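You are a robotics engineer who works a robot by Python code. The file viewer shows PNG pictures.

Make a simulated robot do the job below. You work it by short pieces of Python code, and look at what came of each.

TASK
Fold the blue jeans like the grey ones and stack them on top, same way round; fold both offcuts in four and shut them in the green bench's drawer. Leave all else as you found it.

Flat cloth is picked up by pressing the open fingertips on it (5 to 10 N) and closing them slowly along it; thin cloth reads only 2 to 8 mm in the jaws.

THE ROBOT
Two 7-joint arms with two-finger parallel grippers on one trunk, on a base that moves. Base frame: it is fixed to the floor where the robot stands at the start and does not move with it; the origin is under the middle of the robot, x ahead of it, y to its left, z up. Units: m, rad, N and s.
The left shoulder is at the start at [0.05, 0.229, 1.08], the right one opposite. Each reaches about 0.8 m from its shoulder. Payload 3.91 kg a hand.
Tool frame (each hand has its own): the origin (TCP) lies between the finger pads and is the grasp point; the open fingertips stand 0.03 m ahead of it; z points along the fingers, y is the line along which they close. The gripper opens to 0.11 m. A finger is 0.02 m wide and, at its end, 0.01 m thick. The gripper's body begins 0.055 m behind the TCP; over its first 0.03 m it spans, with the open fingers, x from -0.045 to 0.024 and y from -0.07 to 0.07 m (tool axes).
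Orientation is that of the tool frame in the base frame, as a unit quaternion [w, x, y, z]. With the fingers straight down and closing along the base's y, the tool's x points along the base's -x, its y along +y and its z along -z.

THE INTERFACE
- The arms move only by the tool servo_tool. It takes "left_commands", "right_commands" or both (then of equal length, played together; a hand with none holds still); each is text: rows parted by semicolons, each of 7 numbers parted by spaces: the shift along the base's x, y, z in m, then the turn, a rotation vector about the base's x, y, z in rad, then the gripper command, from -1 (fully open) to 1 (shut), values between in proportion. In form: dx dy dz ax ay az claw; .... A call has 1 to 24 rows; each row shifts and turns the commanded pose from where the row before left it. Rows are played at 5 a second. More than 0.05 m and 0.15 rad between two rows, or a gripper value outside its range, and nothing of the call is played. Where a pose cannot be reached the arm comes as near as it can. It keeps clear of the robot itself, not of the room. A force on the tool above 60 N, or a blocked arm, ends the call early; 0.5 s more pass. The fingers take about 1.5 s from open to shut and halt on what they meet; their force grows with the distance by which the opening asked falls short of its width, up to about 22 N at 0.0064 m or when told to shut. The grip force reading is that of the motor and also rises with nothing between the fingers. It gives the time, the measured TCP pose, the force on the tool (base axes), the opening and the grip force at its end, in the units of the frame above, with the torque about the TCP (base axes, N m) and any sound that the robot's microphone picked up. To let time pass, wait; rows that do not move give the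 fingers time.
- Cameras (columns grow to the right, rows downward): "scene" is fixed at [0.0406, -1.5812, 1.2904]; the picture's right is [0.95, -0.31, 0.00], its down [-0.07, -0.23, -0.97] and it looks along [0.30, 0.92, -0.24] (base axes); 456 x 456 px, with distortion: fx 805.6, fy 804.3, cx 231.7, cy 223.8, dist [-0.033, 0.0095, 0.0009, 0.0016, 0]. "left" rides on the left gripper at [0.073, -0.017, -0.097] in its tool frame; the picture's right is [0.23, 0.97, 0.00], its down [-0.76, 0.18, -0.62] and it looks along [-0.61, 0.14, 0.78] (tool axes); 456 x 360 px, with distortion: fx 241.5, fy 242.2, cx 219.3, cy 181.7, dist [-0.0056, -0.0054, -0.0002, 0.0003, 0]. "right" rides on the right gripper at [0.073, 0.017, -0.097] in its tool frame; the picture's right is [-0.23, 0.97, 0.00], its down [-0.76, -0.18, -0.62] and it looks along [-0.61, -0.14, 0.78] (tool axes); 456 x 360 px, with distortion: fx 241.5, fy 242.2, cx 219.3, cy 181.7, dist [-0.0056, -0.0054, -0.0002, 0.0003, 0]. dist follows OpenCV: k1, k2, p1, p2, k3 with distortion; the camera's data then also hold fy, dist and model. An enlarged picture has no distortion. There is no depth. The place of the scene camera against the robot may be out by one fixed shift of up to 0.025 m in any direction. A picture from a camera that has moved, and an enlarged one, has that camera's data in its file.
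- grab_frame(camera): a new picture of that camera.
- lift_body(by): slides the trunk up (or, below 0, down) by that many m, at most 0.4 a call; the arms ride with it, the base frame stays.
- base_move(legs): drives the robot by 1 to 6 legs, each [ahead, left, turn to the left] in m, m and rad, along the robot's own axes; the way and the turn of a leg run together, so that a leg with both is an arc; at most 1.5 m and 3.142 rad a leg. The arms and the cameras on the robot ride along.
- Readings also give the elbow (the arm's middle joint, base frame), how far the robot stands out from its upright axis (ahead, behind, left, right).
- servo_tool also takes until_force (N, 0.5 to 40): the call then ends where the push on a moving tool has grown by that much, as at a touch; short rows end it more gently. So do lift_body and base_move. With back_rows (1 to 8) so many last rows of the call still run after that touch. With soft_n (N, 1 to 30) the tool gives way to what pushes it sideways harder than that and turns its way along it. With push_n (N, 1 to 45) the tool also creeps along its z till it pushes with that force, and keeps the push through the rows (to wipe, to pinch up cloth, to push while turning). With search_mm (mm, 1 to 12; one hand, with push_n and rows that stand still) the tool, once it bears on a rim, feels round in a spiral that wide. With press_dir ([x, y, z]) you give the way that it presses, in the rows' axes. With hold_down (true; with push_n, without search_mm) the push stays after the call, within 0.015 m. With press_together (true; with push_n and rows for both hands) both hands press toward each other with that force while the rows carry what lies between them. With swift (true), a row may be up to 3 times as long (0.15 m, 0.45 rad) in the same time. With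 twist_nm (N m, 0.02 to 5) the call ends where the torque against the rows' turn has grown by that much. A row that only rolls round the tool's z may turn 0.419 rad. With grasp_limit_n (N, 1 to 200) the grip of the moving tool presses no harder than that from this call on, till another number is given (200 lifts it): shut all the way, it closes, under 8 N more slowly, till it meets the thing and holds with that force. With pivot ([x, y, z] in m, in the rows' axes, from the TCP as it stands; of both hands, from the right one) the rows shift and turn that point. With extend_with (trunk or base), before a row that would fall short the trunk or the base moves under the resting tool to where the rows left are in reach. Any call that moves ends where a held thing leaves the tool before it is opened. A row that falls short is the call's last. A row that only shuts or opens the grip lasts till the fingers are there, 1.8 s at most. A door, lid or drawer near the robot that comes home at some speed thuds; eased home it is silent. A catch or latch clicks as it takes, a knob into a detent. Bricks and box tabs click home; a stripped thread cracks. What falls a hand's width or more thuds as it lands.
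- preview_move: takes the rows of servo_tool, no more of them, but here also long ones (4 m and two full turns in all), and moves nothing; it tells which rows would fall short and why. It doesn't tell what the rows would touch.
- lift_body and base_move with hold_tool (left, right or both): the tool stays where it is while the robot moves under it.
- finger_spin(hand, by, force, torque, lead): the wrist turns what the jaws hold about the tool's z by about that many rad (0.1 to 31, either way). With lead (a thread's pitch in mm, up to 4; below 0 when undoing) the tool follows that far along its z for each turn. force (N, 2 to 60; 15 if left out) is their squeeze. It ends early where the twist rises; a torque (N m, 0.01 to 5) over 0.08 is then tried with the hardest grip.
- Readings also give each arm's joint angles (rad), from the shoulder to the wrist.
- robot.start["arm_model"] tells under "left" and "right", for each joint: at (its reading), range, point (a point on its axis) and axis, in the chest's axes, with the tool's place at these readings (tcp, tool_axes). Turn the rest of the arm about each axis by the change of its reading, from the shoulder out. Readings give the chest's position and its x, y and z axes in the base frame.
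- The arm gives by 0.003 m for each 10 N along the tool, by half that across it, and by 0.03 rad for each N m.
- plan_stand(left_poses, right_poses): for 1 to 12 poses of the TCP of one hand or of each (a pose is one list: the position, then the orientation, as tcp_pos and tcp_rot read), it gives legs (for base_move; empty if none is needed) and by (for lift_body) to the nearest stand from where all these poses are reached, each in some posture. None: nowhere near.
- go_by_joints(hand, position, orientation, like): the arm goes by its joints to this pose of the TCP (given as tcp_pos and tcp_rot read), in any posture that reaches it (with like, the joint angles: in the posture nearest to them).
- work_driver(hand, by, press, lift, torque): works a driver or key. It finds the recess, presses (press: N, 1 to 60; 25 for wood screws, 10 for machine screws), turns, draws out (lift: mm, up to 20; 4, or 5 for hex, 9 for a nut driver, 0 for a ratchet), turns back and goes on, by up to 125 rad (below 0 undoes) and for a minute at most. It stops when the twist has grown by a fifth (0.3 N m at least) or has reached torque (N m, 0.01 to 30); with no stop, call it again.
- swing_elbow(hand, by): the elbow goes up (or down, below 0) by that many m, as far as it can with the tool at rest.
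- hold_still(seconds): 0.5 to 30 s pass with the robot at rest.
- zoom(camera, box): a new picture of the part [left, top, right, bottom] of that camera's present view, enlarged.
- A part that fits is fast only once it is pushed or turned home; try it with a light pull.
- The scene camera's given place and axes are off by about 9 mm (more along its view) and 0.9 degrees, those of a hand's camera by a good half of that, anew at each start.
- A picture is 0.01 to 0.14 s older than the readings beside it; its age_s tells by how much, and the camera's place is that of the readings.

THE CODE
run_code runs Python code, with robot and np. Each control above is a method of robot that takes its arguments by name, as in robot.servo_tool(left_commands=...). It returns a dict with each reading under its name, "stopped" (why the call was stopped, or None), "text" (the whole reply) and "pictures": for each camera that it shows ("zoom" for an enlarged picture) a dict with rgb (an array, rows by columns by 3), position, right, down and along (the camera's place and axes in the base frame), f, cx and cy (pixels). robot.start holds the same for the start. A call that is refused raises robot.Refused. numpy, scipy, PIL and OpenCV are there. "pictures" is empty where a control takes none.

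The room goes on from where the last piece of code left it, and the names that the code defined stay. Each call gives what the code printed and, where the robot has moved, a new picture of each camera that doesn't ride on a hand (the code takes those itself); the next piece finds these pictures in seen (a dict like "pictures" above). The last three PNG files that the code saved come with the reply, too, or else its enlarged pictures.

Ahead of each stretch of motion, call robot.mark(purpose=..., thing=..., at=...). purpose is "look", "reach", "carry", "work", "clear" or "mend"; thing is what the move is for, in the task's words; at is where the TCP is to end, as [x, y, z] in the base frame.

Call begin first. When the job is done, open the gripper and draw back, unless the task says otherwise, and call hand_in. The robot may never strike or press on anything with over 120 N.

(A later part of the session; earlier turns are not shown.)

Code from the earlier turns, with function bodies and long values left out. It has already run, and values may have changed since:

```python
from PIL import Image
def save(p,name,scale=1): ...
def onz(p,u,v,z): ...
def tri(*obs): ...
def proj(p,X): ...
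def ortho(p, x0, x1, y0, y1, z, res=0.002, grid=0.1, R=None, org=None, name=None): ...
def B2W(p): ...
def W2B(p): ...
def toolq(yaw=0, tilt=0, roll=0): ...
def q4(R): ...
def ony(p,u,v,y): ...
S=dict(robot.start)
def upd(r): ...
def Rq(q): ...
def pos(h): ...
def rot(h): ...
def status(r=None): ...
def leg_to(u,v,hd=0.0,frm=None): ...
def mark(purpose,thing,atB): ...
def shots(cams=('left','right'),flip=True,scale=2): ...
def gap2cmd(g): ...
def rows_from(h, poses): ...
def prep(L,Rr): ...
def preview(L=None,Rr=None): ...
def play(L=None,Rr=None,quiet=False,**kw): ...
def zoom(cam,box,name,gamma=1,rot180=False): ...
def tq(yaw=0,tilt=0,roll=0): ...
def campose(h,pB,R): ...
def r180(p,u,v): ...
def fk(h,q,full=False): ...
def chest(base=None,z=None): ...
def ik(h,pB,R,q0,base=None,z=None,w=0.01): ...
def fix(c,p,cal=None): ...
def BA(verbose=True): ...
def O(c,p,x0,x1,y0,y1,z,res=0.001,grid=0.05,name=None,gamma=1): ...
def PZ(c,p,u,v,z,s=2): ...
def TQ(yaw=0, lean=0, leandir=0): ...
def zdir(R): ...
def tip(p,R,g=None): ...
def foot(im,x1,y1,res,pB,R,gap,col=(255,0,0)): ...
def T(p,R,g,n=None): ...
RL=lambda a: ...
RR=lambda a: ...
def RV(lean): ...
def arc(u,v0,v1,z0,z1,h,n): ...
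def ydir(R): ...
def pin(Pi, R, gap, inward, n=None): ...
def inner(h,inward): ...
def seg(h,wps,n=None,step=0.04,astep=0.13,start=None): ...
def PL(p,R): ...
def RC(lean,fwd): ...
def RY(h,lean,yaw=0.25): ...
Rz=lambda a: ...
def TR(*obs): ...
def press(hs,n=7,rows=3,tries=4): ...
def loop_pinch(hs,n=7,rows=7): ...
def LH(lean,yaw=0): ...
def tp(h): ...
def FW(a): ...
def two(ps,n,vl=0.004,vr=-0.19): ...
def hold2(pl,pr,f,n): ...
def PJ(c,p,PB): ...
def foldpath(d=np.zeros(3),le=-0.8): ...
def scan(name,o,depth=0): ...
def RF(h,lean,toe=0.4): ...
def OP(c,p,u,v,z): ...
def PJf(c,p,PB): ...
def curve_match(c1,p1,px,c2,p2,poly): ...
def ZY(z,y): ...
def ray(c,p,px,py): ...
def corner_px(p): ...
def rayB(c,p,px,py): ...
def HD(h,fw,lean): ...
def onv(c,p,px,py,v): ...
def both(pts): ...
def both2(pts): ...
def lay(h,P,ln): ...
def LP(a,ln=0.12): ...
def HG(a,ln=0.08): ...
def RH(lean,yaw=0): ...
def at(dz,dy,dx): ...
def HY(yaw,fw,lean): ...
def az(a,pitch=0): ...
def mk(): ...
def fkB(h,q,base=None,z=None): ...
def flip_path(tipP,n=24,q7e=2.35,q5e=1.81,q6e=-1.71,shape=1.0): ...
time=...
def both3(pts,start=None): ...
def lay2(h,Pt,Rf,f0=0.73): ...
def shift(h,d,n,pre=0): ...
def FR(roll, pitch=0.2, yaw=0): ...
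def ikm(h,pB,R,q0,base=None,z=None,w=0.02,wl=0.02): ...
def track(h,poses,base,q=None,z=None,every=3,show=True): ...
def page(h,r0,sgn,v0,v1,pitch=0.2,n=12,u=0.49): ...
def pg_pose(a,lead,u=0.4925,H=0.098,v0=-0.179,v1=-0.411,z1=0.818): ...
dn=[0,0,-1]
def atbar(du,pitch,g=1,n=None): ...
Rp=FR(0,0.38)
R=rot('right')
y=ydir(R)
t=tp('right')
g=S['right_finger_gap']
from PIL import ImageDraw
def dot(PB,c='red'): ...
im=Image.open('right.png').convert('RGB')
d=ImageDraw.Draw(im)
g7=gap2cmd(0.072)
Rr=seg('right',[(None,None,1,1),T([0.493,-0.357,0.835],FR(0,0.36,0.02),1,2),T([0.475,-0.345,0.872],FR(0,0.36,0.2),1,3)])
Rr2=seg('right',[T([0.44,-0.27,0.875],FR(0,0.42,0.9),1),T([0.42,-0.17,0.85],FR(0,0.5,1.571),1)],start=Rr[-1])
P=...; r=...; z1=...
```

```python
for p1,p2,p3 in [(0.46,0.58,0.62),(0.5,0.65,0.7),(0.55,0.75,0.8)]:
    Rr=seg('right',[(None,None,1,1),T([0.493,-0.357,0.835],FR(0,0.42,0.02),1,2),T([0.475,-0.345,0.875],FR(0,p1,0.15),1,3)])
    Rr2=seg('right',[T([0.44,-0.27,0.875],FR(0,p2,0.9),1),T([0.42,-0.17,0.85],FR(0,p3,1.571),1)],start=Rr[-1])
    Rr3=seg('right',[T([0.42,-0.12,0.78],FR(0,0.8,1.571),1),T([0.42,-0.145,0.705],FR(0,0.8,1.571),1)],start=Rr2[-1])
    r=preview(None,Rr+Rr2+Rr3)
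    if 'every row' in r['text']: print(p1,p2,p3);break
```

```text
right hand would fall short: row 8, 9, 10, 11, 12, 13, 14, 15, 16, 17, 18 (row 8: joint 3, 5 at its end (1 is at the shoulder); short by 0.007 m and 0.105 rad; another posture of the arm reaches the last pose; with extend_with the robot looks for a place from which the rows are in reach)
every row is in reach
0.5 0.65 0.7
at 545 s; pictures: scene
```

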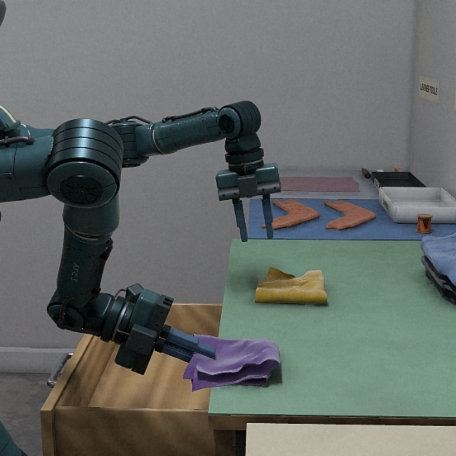

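```python
p1,p2,p3=0.56,0.7,0.74
Rr=seg('right',[(None,None,1,1),T([0.493,-0.357,0.835],FR(0,0.43,0.02),1,2),T([0.475,-0.345,0.895],FR(0,p1,0.15),1,4)])
Rr2=seg('right',[T([0.435,-0.27,0.895],FR(0,p2,0.9),1),T([0.42,-0.17,0.86],FR(0,p3,1.571),1)],start=Rr[-1])
r=preview(None,Rr+Rr2)
if 'every row' in r['text']:
    r=play(None,Rr)
    P=shots(('scene','right'))
    z1=zoom('scene',[160,280,290,410],'z1.png',0.6)
```

```text
every row is in reach
stopped: None | t 547.5 | extra: ["right joints allow a turn about the tool's z of: [2.967, -4.014]", 'stops so far: 2']
left pos [ 0.5515 -0.0367  0.938 ] z [ 0.16  0.02 -0.99] y [ 0.99 -0.01  0.16] F [-0.1  0.1  0.2] gap 0.036 gf 0.0 q [ 1.44  0.78 -1.24  1.51  1.34 -1.69 -0.9 ]
right pos [ 0.4504 -0.3498  0.9105] z [ 0.84  0.13 -0.53] y [0.52 0.08 0.85] F [-0.1 -4.  -2.9] gap 0.0042 gf 4.7 q [ 2.1   0.24 -2.33  2.28 -2.62  1.24  0.73]
base [ 0.003  -0.3005] -0.003 chest z 1.0809 out [0.6, 0.3, 0.5, 0.36]
at 548 s; pictures: scene, scene.png, right.png, z1.png
```

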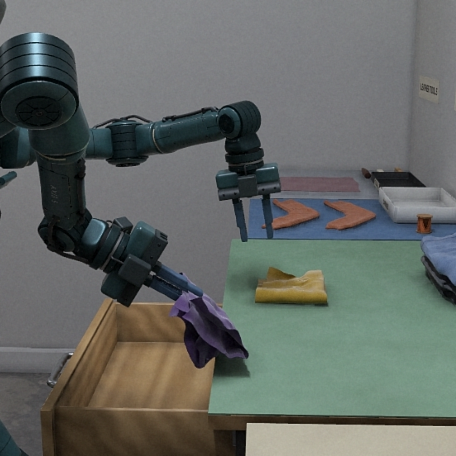

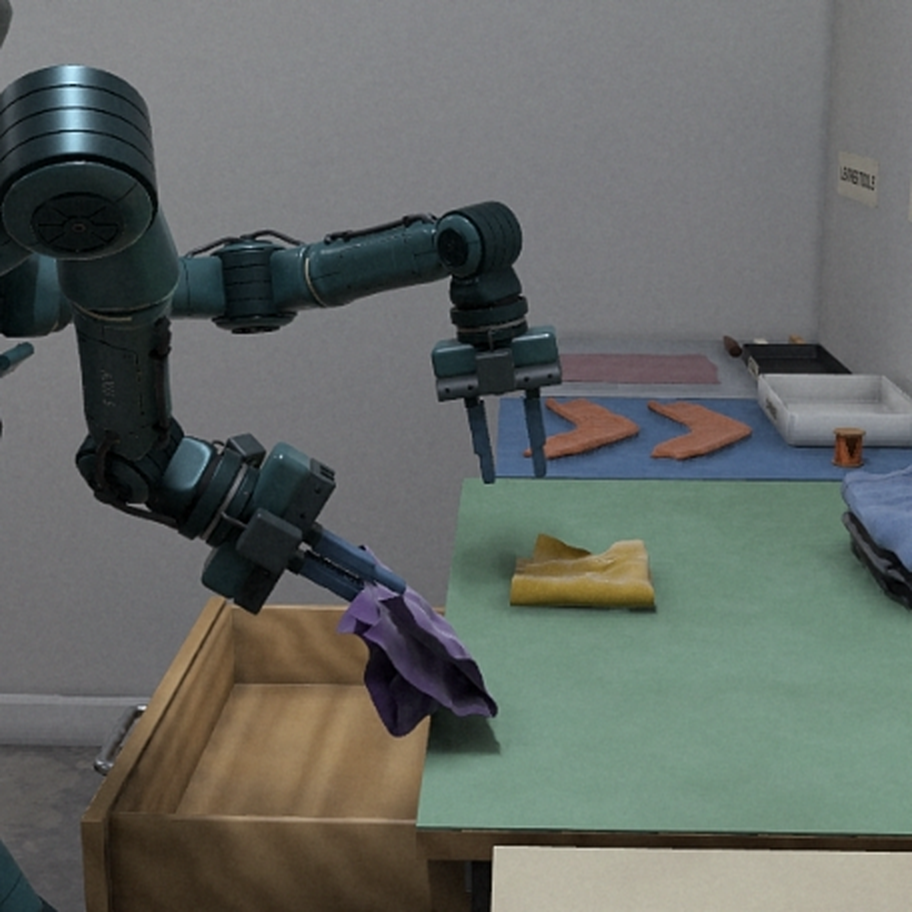

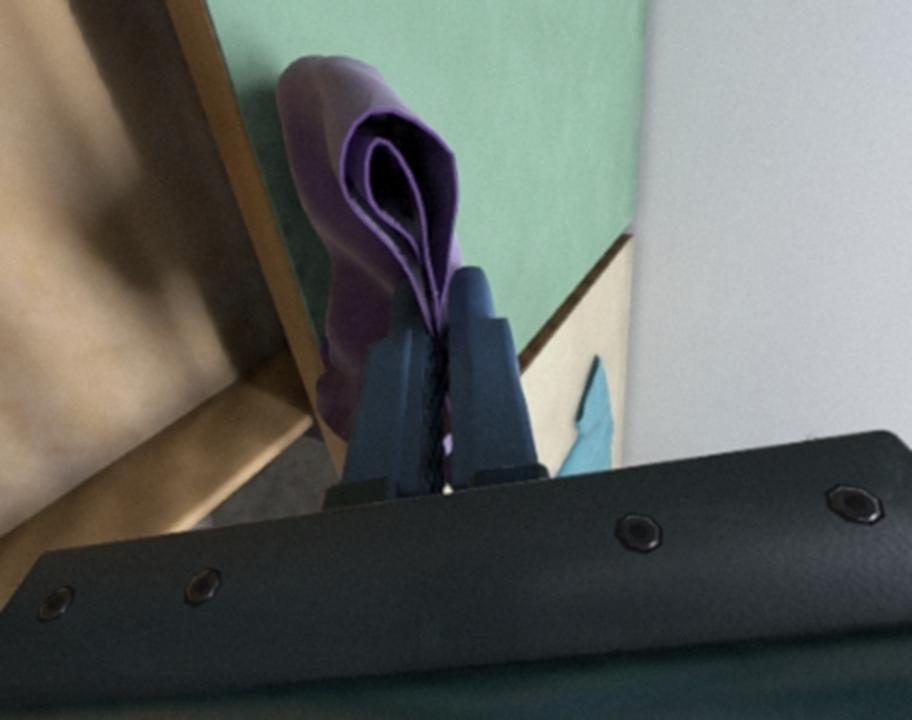

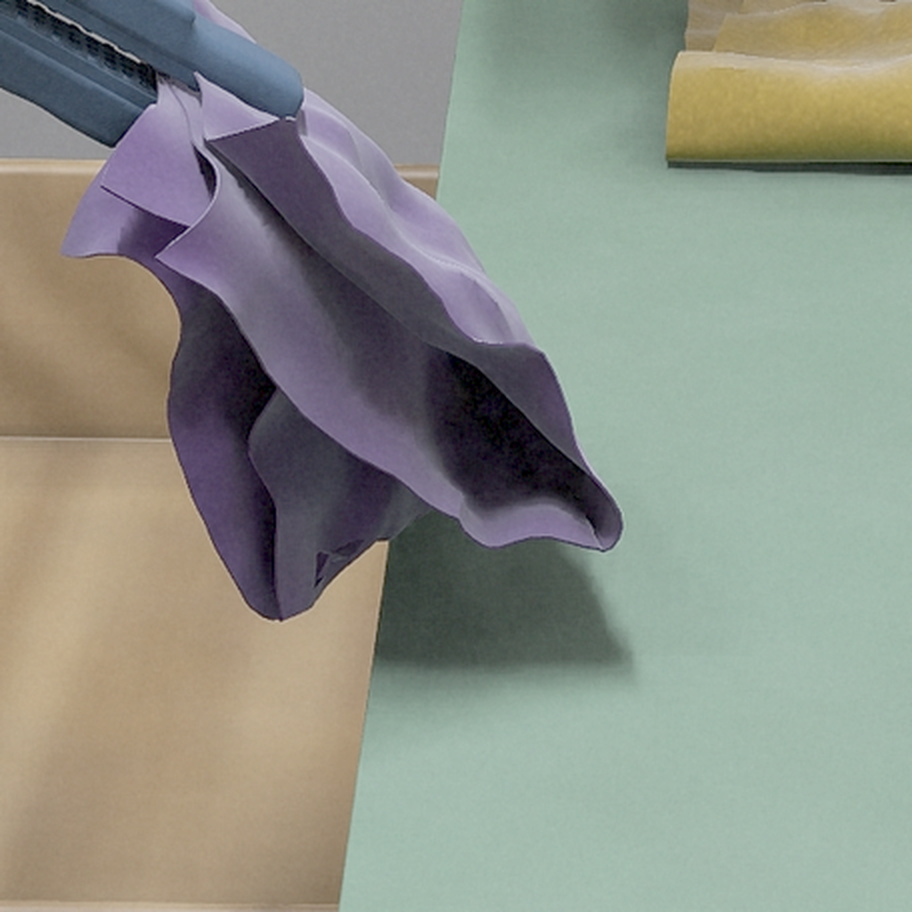

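```python
Rr2=seg('right',[T([0.43,-0.27,0.895],FR(0,0.68,0.9),1),T([0.415,-0.15,0.865],FR(0,0.68,1.571),1),T([0.41,-0.10,0.805],FR(0,0.62,1.571),1,3)])
r=preview(None,Rr2)
if 'every row' in r['text']:
    r=play(None,Rr2);time.sleep(0.8)
    P=shots(('scene','right','left'))
```

```text
every row is in reach
stopped: None | t 551.4 | extra: ["right joints allow a turn about the tool's z of: [4.014, -2.793]", 'stops so far: 2']
left pos [ 0.5514 -0.0369  0.9379] z [ 0.16  0.02 -0.99] y [ 0.99 -0.01  0.16] F [-0.3 -0.   0.3] gap 0.036 gf 0.0 q [ 1.44  0.78 -1.24  1.51  1.34 -1.7  -0.9 ]
right pos [ 0.4101 -0.1244  0.823 ] z [-0.    0.82 -0.58] y [0.   0.58 0.82] F [-1.5 -0.1 -0.5] gap 0.0042 gf 4.2 q [ 1.74 -0.01 -2.27  1.57 -2.4  -0.13 -0.6 ]
base [ 0.003  -0.3006] -0.003 chest z 1.0804 out [0.6, 0.3, 0.5, 0.3]
at 552 s; pictures: scene, scene.png, right.png, left.png
```

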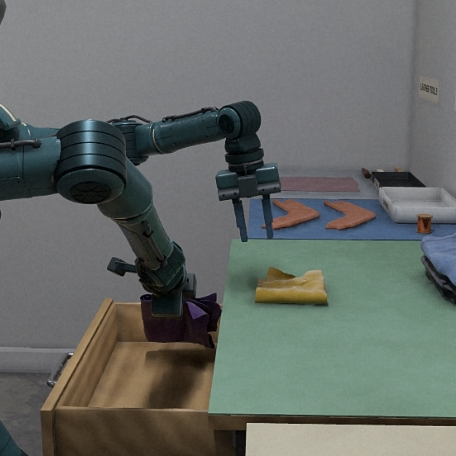

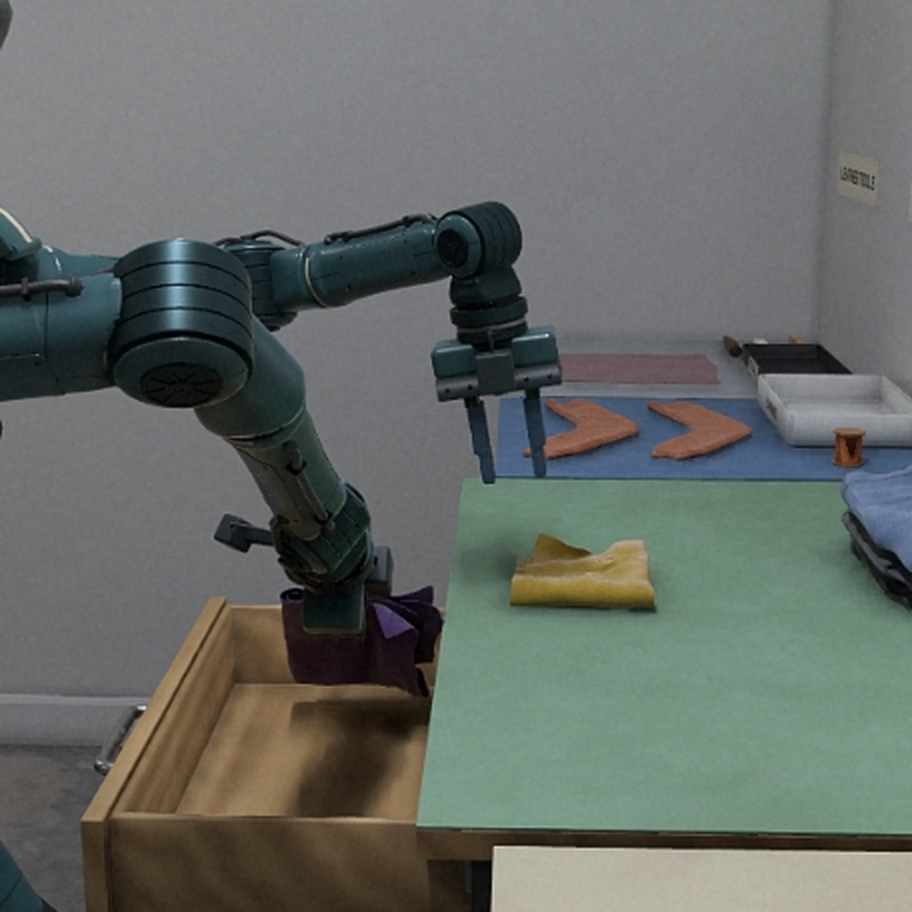

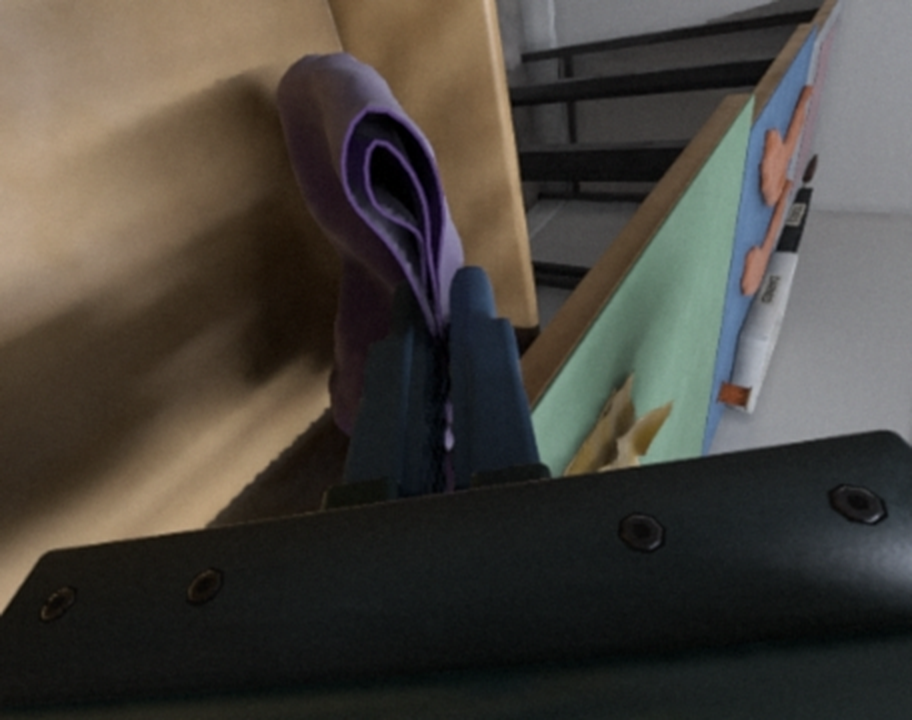

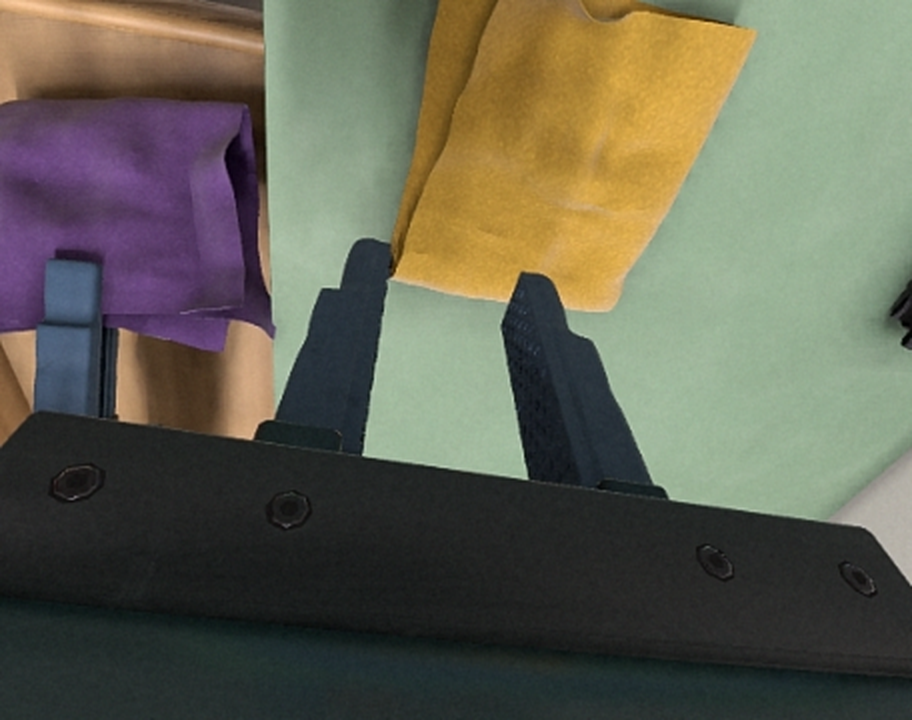

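```python
for px in [(328,8),(343,48)]:
    print(curve_match('right',P['right'],px,'scene',P['scene'],[(234,684),(440,689)]))
for px in [(497,20),(520,200)]:
    print('wall top',curve_match('right',P['right'],px,'scene',P['scene'],[(232,606),(445,610)]))
print('wall top L',curve_match('left',P['left'],(150,22),'scene',P['scene'],[(232,606),(445,610)]))
print('far fold corner',TR(('right',P['right'],300,62),('scene',P['scene'],293,680)))
z1=zoom('scene',[125,280,245,400],'z1.png',0.5)
```

```text
(array([ 0.3351, -0.0011,  0.6857]), 0.0016, array([284., 685.]))
(array([0.3534, 0.0041, 0.6834]), 0.0002, array([305., 686.]))
wall top (array([0.3575, 0.0327, 0.7542]), 0.0, array([313., 608.]))
wall top (array([0.4379, 0.027 , 0.7578]), 0.0003, array([394., 609.]))
wall top L (array([ 0.4469, -0.0055,  0.769 ]), 0.0009, array([401., 609.]))
far fold corner (array([ 0.3507, -0.0463,  0.7092]), [0.0008, 0.0008])
at 552 s; pictures: z1.png
```

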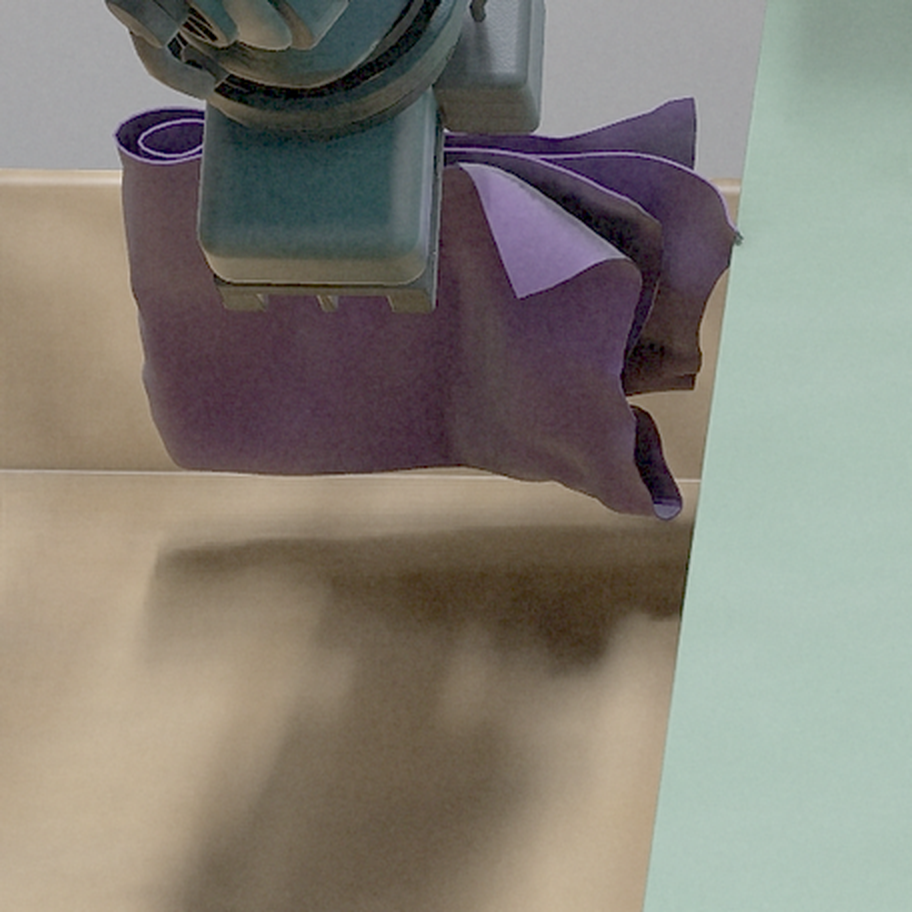

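```python
z2=zoom('left',[0,30,160,200],'z2.png',0.7)
for nm,px in [('tip',(520,297)),('crease out',(640,270)),('crease in',(462,165))]:
    o,d=rayB('scene',z1,*px)
    pts=[o+d*(v-o[1])/d[1] for v in(-0.16,-0.14,-0.12,-0.10)]
    print(nm,[(p.round(3),PJ('left',z2,p)) for p in pts])
```

```text
tip [(array([ 0.45 , -0.16 ,  0.795]), array([483., 615.])), (array([ 0.448, -0.14 ,  0.788]), array([472., 538.])), (array([ 0.446, -0.12 ,  0.78 ]), array([462., 457.])), (array([ 0.444, -0.1  ,  0.773]), array([450., 372.]))]
crease out [(array([ 0.477, -0.16 ,  0.802]), array([585., 637.])), (array([ 0.475, -0.14 ,  0.795]), array([579., 562.])), (array([ 0.474, -0.12 ,  0.788]), array([573., 483.])), (array([ 0.472, -0.1  ,  0.781]), array([567., 399.]))]
crease in [(array([ 0.437, -0.16 ,  0.826]), array([395., 688.])), (array([ 0.434, -0.14 ,  0.819]), array([379., 606.])), (array([ 0.432, -0.12 ,  0.812]), array([362., 520.])), (array([ 0.43 , -0.1  ,  0.805]), array([345., 427.]))]
at 552 s; pictures: z2.png
```

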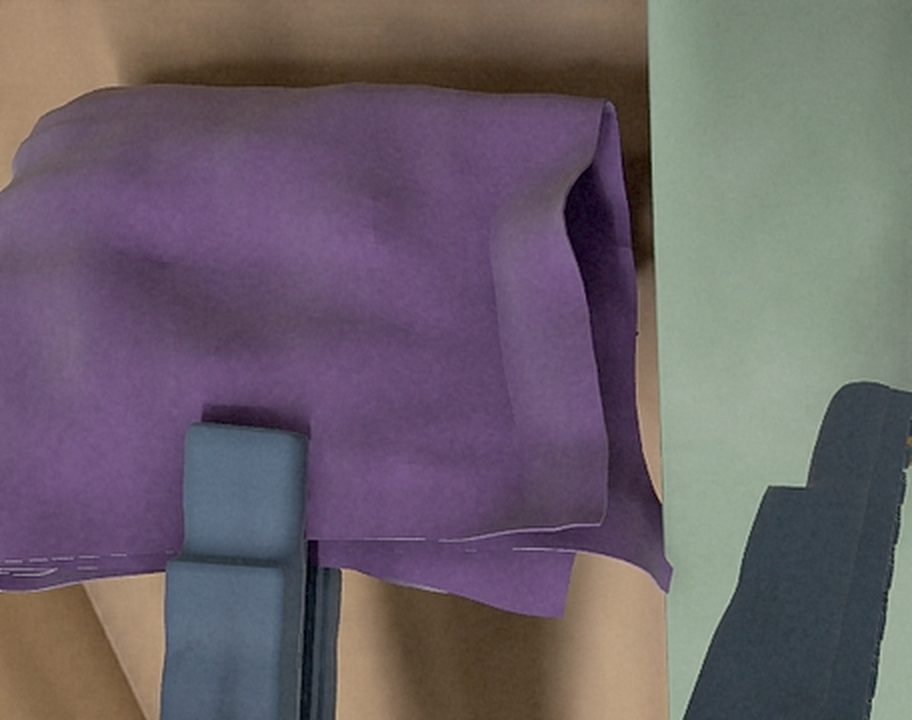

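```python
Y=1.571
Rr=seg('right',[T([0.402,-0.103,0.785],FR(0,0.66,Y),1,2),T([0.405,-0.125,0.752],FR(0,0.72,Y),1,3),T([0.412,-0.16,0.735],FR(0,0.76,Y),1,3),T([0.415,-0.188,0.726],FR(0,0.8,Y),1,2),T([0.396,-0.181,0.706],FR(0,0.82,Y),1,3)])
r=preview(None,Rr)
if 'every row' in r['text']:
    r=play(None,Rr);time.sleep(0.5)
    P=shots(('right','left'))
    z1=zoom('scene',[110,300,240,430],'z1.png',0.5)
```

```text
every row is in reach
stopped: None | t 554.7 | extra: ["right joints allow a turn about the tool's z of: [4.189, -2.618]", 'stops so far: 2']
left pos [ 0.5514 -0.0369  0.9379] z [ 0.16  0.02 -0.99] y [ 0.99 -0.01  0.16] F [-0.2  0.   0.3] gap 0.036 gf 0.1 q [ 1.44  0.78 -1.24  1.51  1.34 -1.7  -0.9 ]
right pos [ 0.3968 -0.2016  0.7281] z [ 0.    0.68 -0.73] y [-0.    0.73  0.68] F [-1.  -0.4  0.2] gap 0.0042 gf 4.5 q [ 1.66  0.04 -2.43  1.62 -2.42 -0.06 -0.69]
base [ 0.0031 -0.3005] -0.003 chest z 1.0804 out [0.6, 0.3, 0.5, 0.3]
at 555 s; pictures: scene, right.png, left.png, z1.png
```

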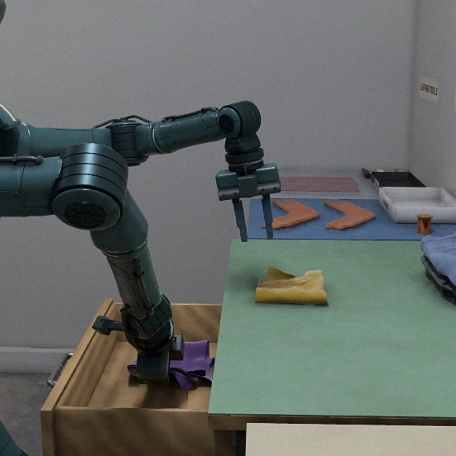

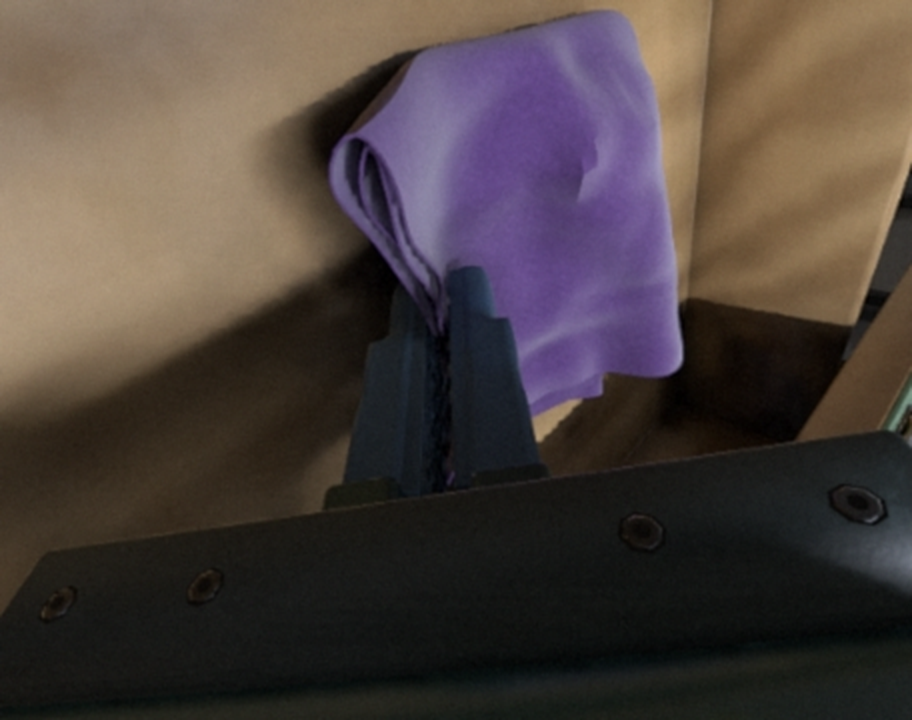

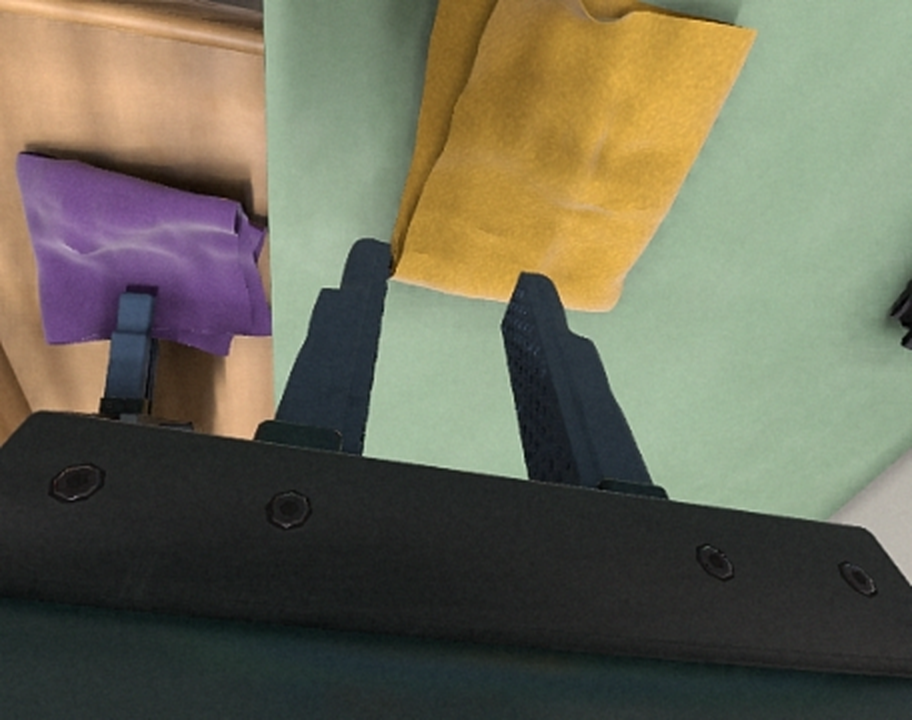

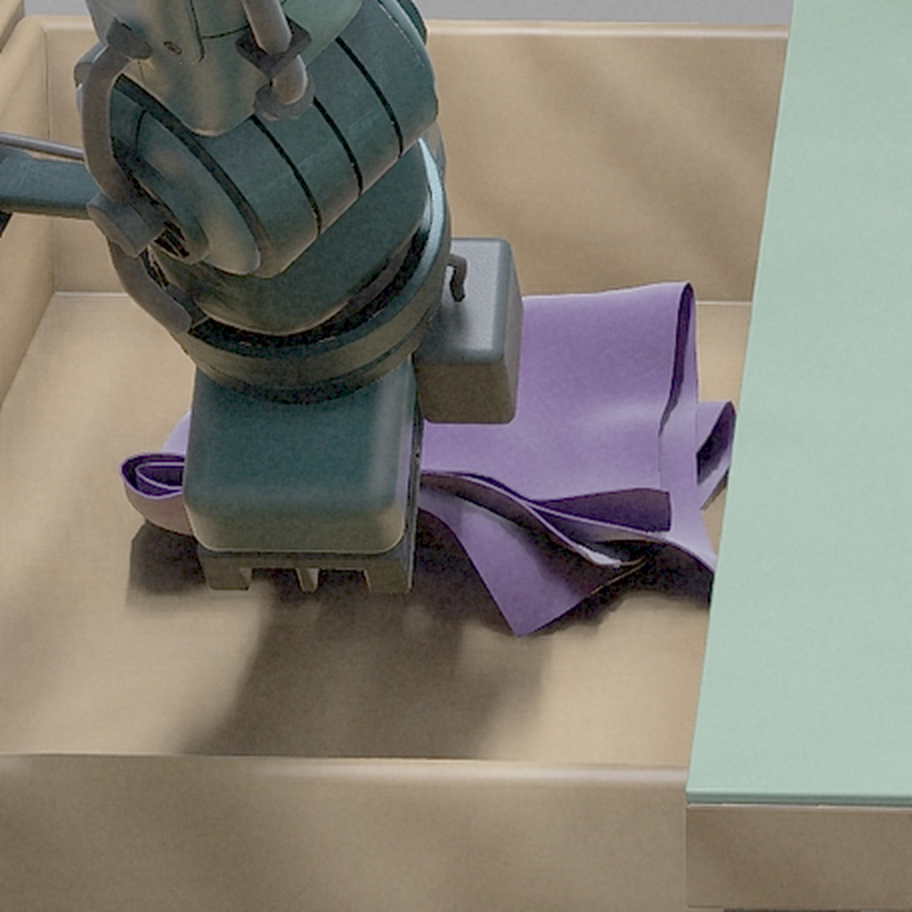

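```python
z2=zoom('left',[0,60,150,200],'z2.png',0.7)
z3=zoom('right',[220,100,370,250],'z3.png',0.7)
def TRz(a,b): return TR(a,b)
print('top far open',TR(('left',P['left'],237,203),('scene',z1,690,285)))
print('bottom far open',TR(('left',P['left'],264,230),('scene',z1,732,403)),TR(('right',P['right'],603,385),('scene',z1,732,403)))
print('top far open R',TR(('right',P['right'],681,368),('scene',z1,690,285)))
print('far closed',TR(('left',P['left'],20,153),('right',P['right'],622,12)))
print('flap tip',PZ('scene',z1,520,636,0.69))
print('top near open',TR(('left',P['left'],231,334),('scene',z1,668,492)))
print('2nd near',TR(('left',P['left'],226,355),('scene',z1,620,565)))
```

```text
top far open (array([ 0.4711, -0.0955,  0.731 ]), [0.0001, 0.0001])
bottom far open (array([ 0.4841, -0.1209,  0.7094]), [0.0001, 0.0001]) (array([ 0.4841, -0.1133,  0.7095]), [0.0031, 0.0031])
top far open R (array([ 0.4715, -0.0997,  0.7368]), [0.0038, 0.0038])
far closed (array([ 0.3477, -0.0915,  0.7067]), [0.0023, 0.0023])
flap tip [ 0.4409 -0.2215  0.69  ]
top near open (array([ 0.4677, -0.2005,  0.7204]), [0.0068, 0.0068])
2nd near (array([ 0.46  , -0.227 ,  0.7128]), [0.0053, 0.0053])
at 555 s; pictures: z2.png, z3.png
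```

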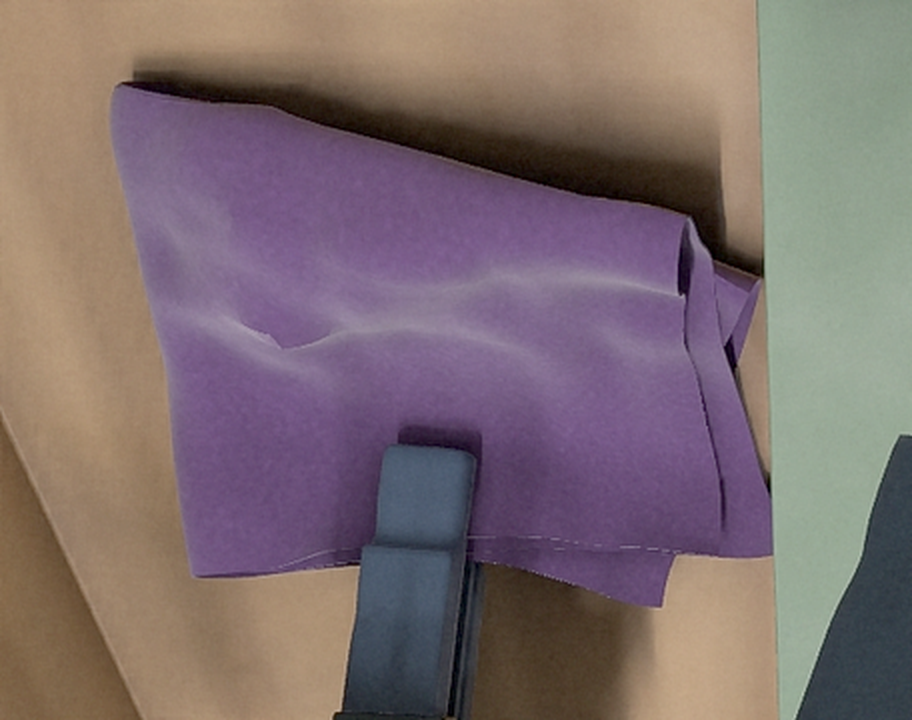

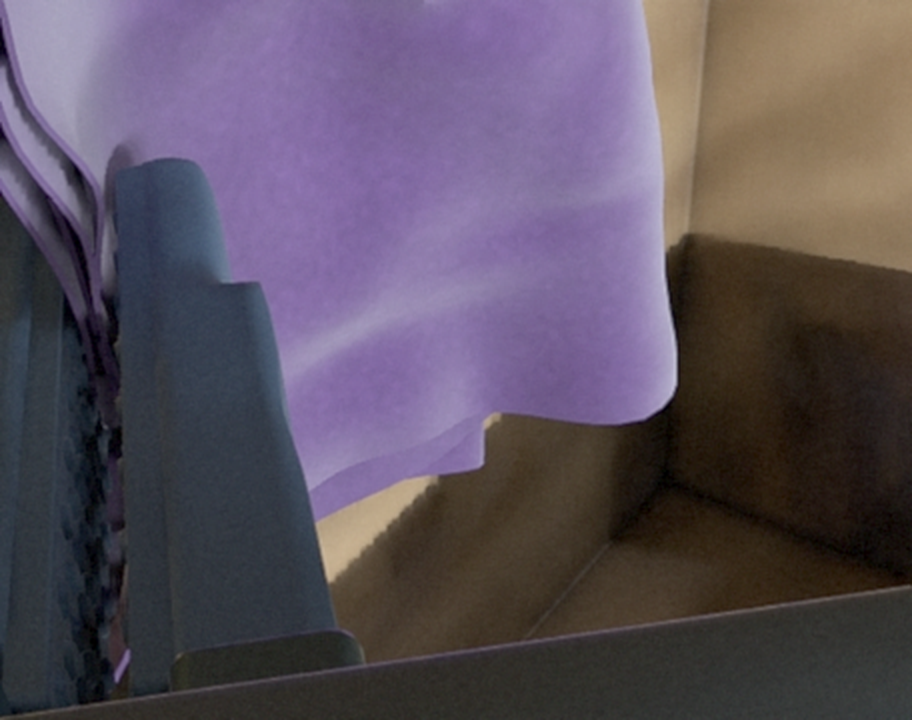

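```python
Pt=tp('right').copy();print(Pt)
Rr=seg('right',[pin(Pt+[0,0,-0.002],FR(0,0.82,Y),0.028,dn,3)])
Rb=seg('right',[pin(Pt+[-0.002,-0.014,-0.002],FR(0,0.95,Y),0.028,dn,2),pin(Pt+[-0.004,-0.036,0.002],FR(0,1.1,Y),0.028,dn,2),pin(Pt+[0.0,-0.05,0.035],FR(0,1.2,Y),0.03,dn,2),T(Pt+[0.005,-0.04,0.10],FR(0,1.3,Y),gap2cmd(0.04),2)],start=Rr[-1])
r=preview(None,Rr+Rb)
if 'every row' in r['text']:
    mark('clear','purple offcut',Rb[-1][0])
    r=play(None,Rr+Rb);time.sleep(1.0)
    P=shots(('right',))
    z2=zoom('left',[0,60,150,200],'z2.png',0.7)
    z1=zoom('scene',[110,300,240,430],'z1.png',0.5)
```

```text
[ 0.3968 -0.1812  0.7061]
right hand would fall short: row 7, 8, 9, 10, 11 (row 7: joint 3, 5 at its end (1 is at the shoulder); short by 0.009 m and 0.087 rad; another posture of the arm reaches the last pose; with extend_with the robot looks for a place from which the rows are in reach)
at 555 s; pictures: scene
```

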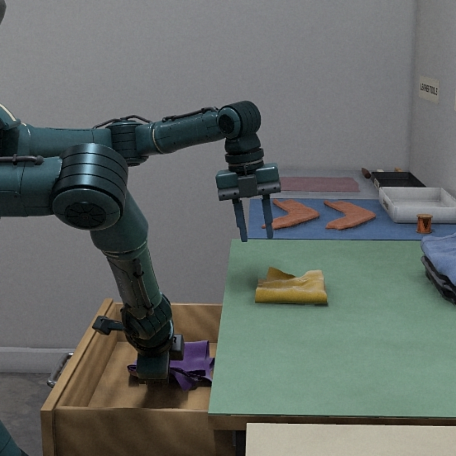

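```python
for dy in [0.1,0.15,0.22,0.3]:
    Rr=seg('right',[pin(Pt+[0,0,-0.002],FR(0,0.82,Y),0.028,dn,3)])
    Rb=seg('right',[pin(Pt+[-0.002,-0.014,-0.002],FR(0,0.87,Y-dy),0.028,dn,2),pin(Pt+[-0.004,-0.036,0.002],FR(0,1.0,Y-dy*1.2),0.028,dn,2),pin(Pt+[0.0,-0.05,0.035],FR(0,1.15,Y-dy),0.03,dn,2),T(Pt+[0.005,-0.04,0.10],FR(0,1.3,Y-dy*0.5),gap2cmd(0.04),2)],start=Rr[-1])
    r=preview(None,Rr+Rb)
    if 'every row' in r['text']: print(dy);break
track('right',Rr+Rb,None,every=1)
```

```text
every row is in reach
0.1
   0 [ 1.67  0.02 -2.43  1.61 -2.47 -0.06 -0.63] 0.0 0.0 dq 0.06 [ 0.36 -0.52  1.09]
   1 [ 1.67  0.01 -2.43  1.61 -2.48 -0.06 -0.61] 0.0 0.0 dq 0.02 [ 0.36 -0.52  1.1 ]
   2 [ 1.68  0.   -2.42  1.61 -2.48 -0.06 -0.6 ] 0.0 0.0 dq 0.01 [ 0.36 -0.52  1.1 ]
   3 [ 1.68  0.03 -2.41  1.65 -2.45  0.01 -0.6 ] 0.0 0.0 dq 0.07 [ 0.36 -0.52  1.1 ]
   4 [ 1.67  0.06 -2.38  1.69 -2.32  0.1  -0.72] 0.0 0.0 dq 0.13 [ 0.36 -0.53  1.1 ]
   5 [ 1.65  0.11 -2.3   1.71 -1.91  0.22 -1.16] 0.0 0.001 dq 0.44 [ 0.36 -0.55  1.09]
   6 [ 1.6   0.16 -2.21  1.73 -1.83  0.38 -1.3 ] 0.0 0.0 dq 0.16 [ 0.36 -0.57  1.08]
   7 [ 1.65  0.16 -2.17  1.74 -1.69  0.49 -1.4 ] 0.0 0.0 dq 0.14 [ 0.36 -0.56  1.09]
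   8 [ 1.69  0.15 -2.14  1.74 -1.58  0.59 -1.47] 0.0 0.0 dq 0.11 [ 0.36 -0.56  1.11]
   9 [ 1.75  0.14 -2.09  1.73 -1.46  0.72 -1.55] 0.0 0.0 dq 0.13 [ 0.36 -0.56  1.13]
   10 [ 1.81  0.12 -2.03  1.71 -1.36  0.85 -1.62] 0.0 0.0 dq 0.13 [ 0.36 -0.55  1.15]
at 555 s; pictures: scene
```

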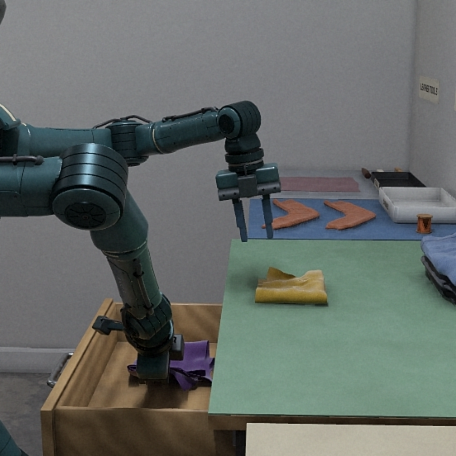

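```python
dy=0.15
Rr=seg('right',[pin(Pt+[0,0,-0.002],FR(0,0.82,Y),0.028,dn,3)])
Rb=seg('right',[pin(Pt+[-0.002,-0.014,-0.002],FR(0,0.87,Y-dy),0.028,dn,2),pin(Pt+[-0.004,-0.036,0.002],FR(0,1.0,Y-dy*1.2),0.028,dn,2),pin(Pt+[0.0,-0.05,0.035],FR(0,1.15,Y-dy),0.03,dn,2),T(Pt+[0.005,-0.04,0.10],FR(0,1.3,Y-dy*0.5),gap2cmd(0.04),2)],start=Rr[-1])
r=preview(None,Rr+Rb)
if 'every row' in r['text']:
    mark('clear','purple offcut',Rb[-1][0])
    r=play(None,Rr+Rb);time.sleep(1.0)
    P=shots(('right',))
    z2=zoom('left',[0,60,150,200],'z2.png',0.7)
    z1=zoom('scene',[110,300,240,430],'z1.png',0.5)
```

```text
every row is in reach
stopped: None | t 557.6 | extra: ["right joints allow a turn about the tool's z of: [5.236, -1.396]", 'stops so far: 2']
left pos [ 0.5514 -0.0368  0.9378] z [ 0.16  0.02 -0.99] y [ 0.99 -0.01  0.16] F [-0.4  0.3  0.3] gap 0.036 gf 0.1 q [ 1.44  0.78 -1.24  1.51  1.34 -1.7  -0.9 ]
right pos [ 0.4009 -0.2289  0.8354] z [ 0.02  0.26 -0.96] y [0.07 0.96 0.27] F [-0.1 -1.  -0.4] gap 0.0397 gf 0.0 q [ 1.98  0.02 -2.23  1.72 -1.13  0.65 -1.67]
base [ 0.003  -0.3005] -0.003 chest z 1.0804 out [0.6, 0.3, 0.5, 0.3]
at 558 s; pictures: scene, right.png, z2.png, z1.png
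```

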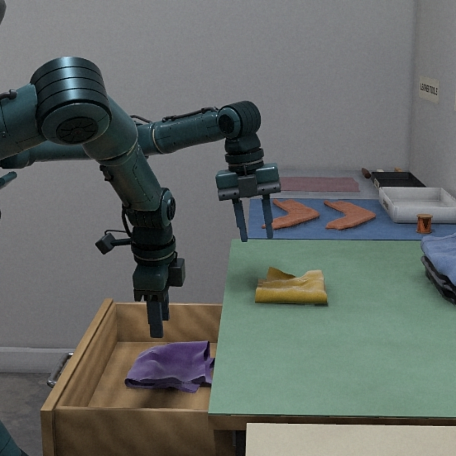

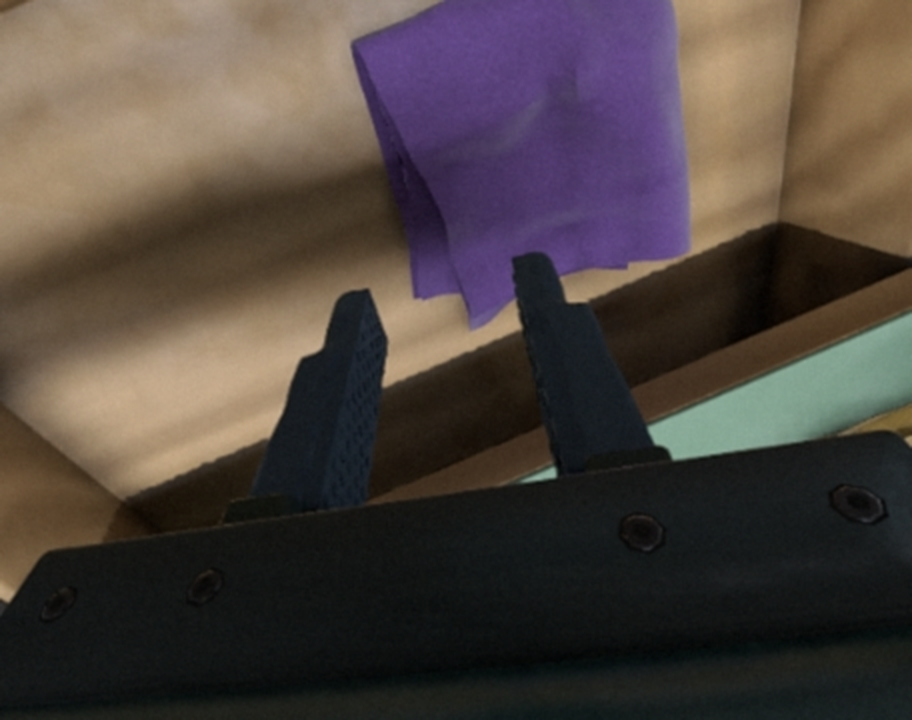

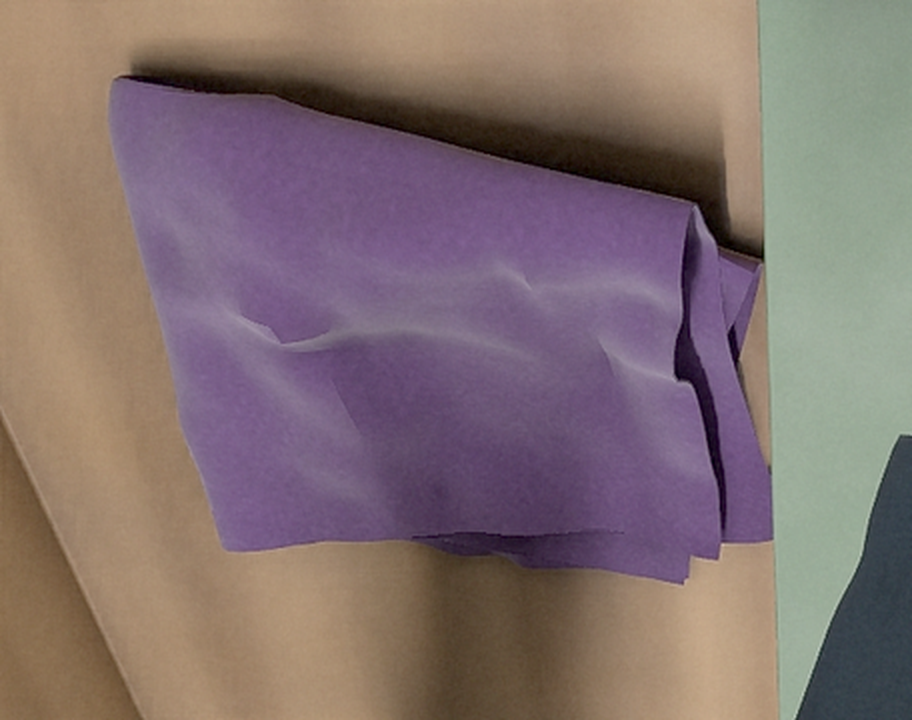

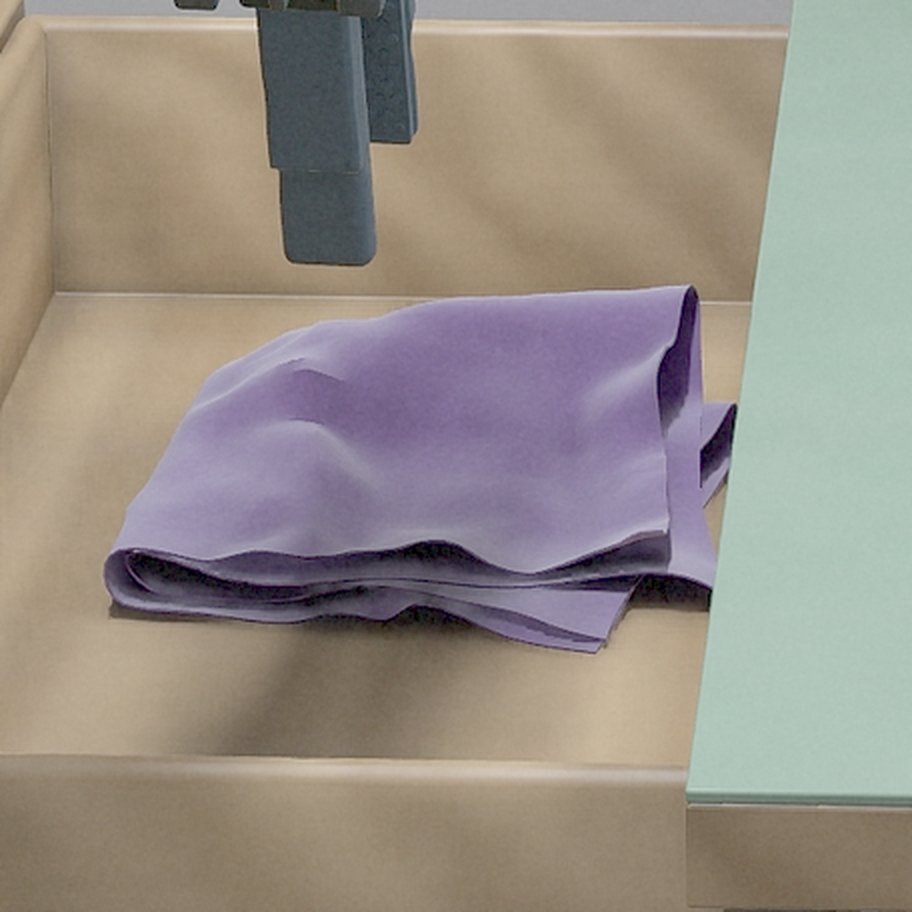

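```python
g75=gap2cmd(0.075);g26=gap2cmd(0.028)
Rv=FR(0,1.571,-0.15)
Rr=seg('right',[T([0.40,-0.15,0.80],FR(0,1.5,0.35),g75),T([0.403,-0.118,0.76],Rv,g75),T([0.403,-0.118,0.725],Rv,g75,2),T([0.403,-0.118,0.70],Rv,g75,2)])
Lv=FR(0,1.56)
L=seg('left',[T([0.625,-0.028,0.87],FR(0,1.52),g26,len(Rr)-6),T([0.637,-0.025,0.835],Lv,g26,3),T([0.637,-0.025,0.816],Lv,g26,3)])
Ls=seg('left',[T([0.537,-0.085,0.812],Lv,g26)],start=L[-1])
print(len(L),len(Rr))
r=preview(L+Ls,Rr)
if 'every row' in r['text']:
    mark('work','purple offcut',Rr[-1][0])
    r=play(L,Rr)
    P=shots(('scene','left','right'))
```

```text
17 17
every row is in reach
stopped: None | t 561.5 | extra: ["left joints allow a turn about the tool's z of: [1.571, -4.363]", "right joints allow a turn about the tool's z of: [2.967, -2.793]", 'stops so far: 2']
left pos [ 0.6364 -0.0255  0.8464] z [ 0.01 -0.   -1.  ] y [1.   0.   0.01] F [-0.2  0.2  0.2] gap 0.027 gf 0.0 q [ 1.4   0.42 -1.3   0.72  1.32 -1.58 -1.29]
right pos [ 0.4032 -0.1175  0.7296] z [-0.  0. -1.] y [ 0.99 -0.15 -0.  ] F [-0.1 -0.8  1.4] gap 0.0744 gf 0.0 q [ 1.42 -0.41 -2.    0.93 -1.46  1.19 -0.07]
base [ 0.0031 -0.3005] -0.003 chest z 1.0794 out [0.69, 0.3, 0.4, 0.3]
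at 562 s; pictures: scene, scene.png, left.png, right.png
```

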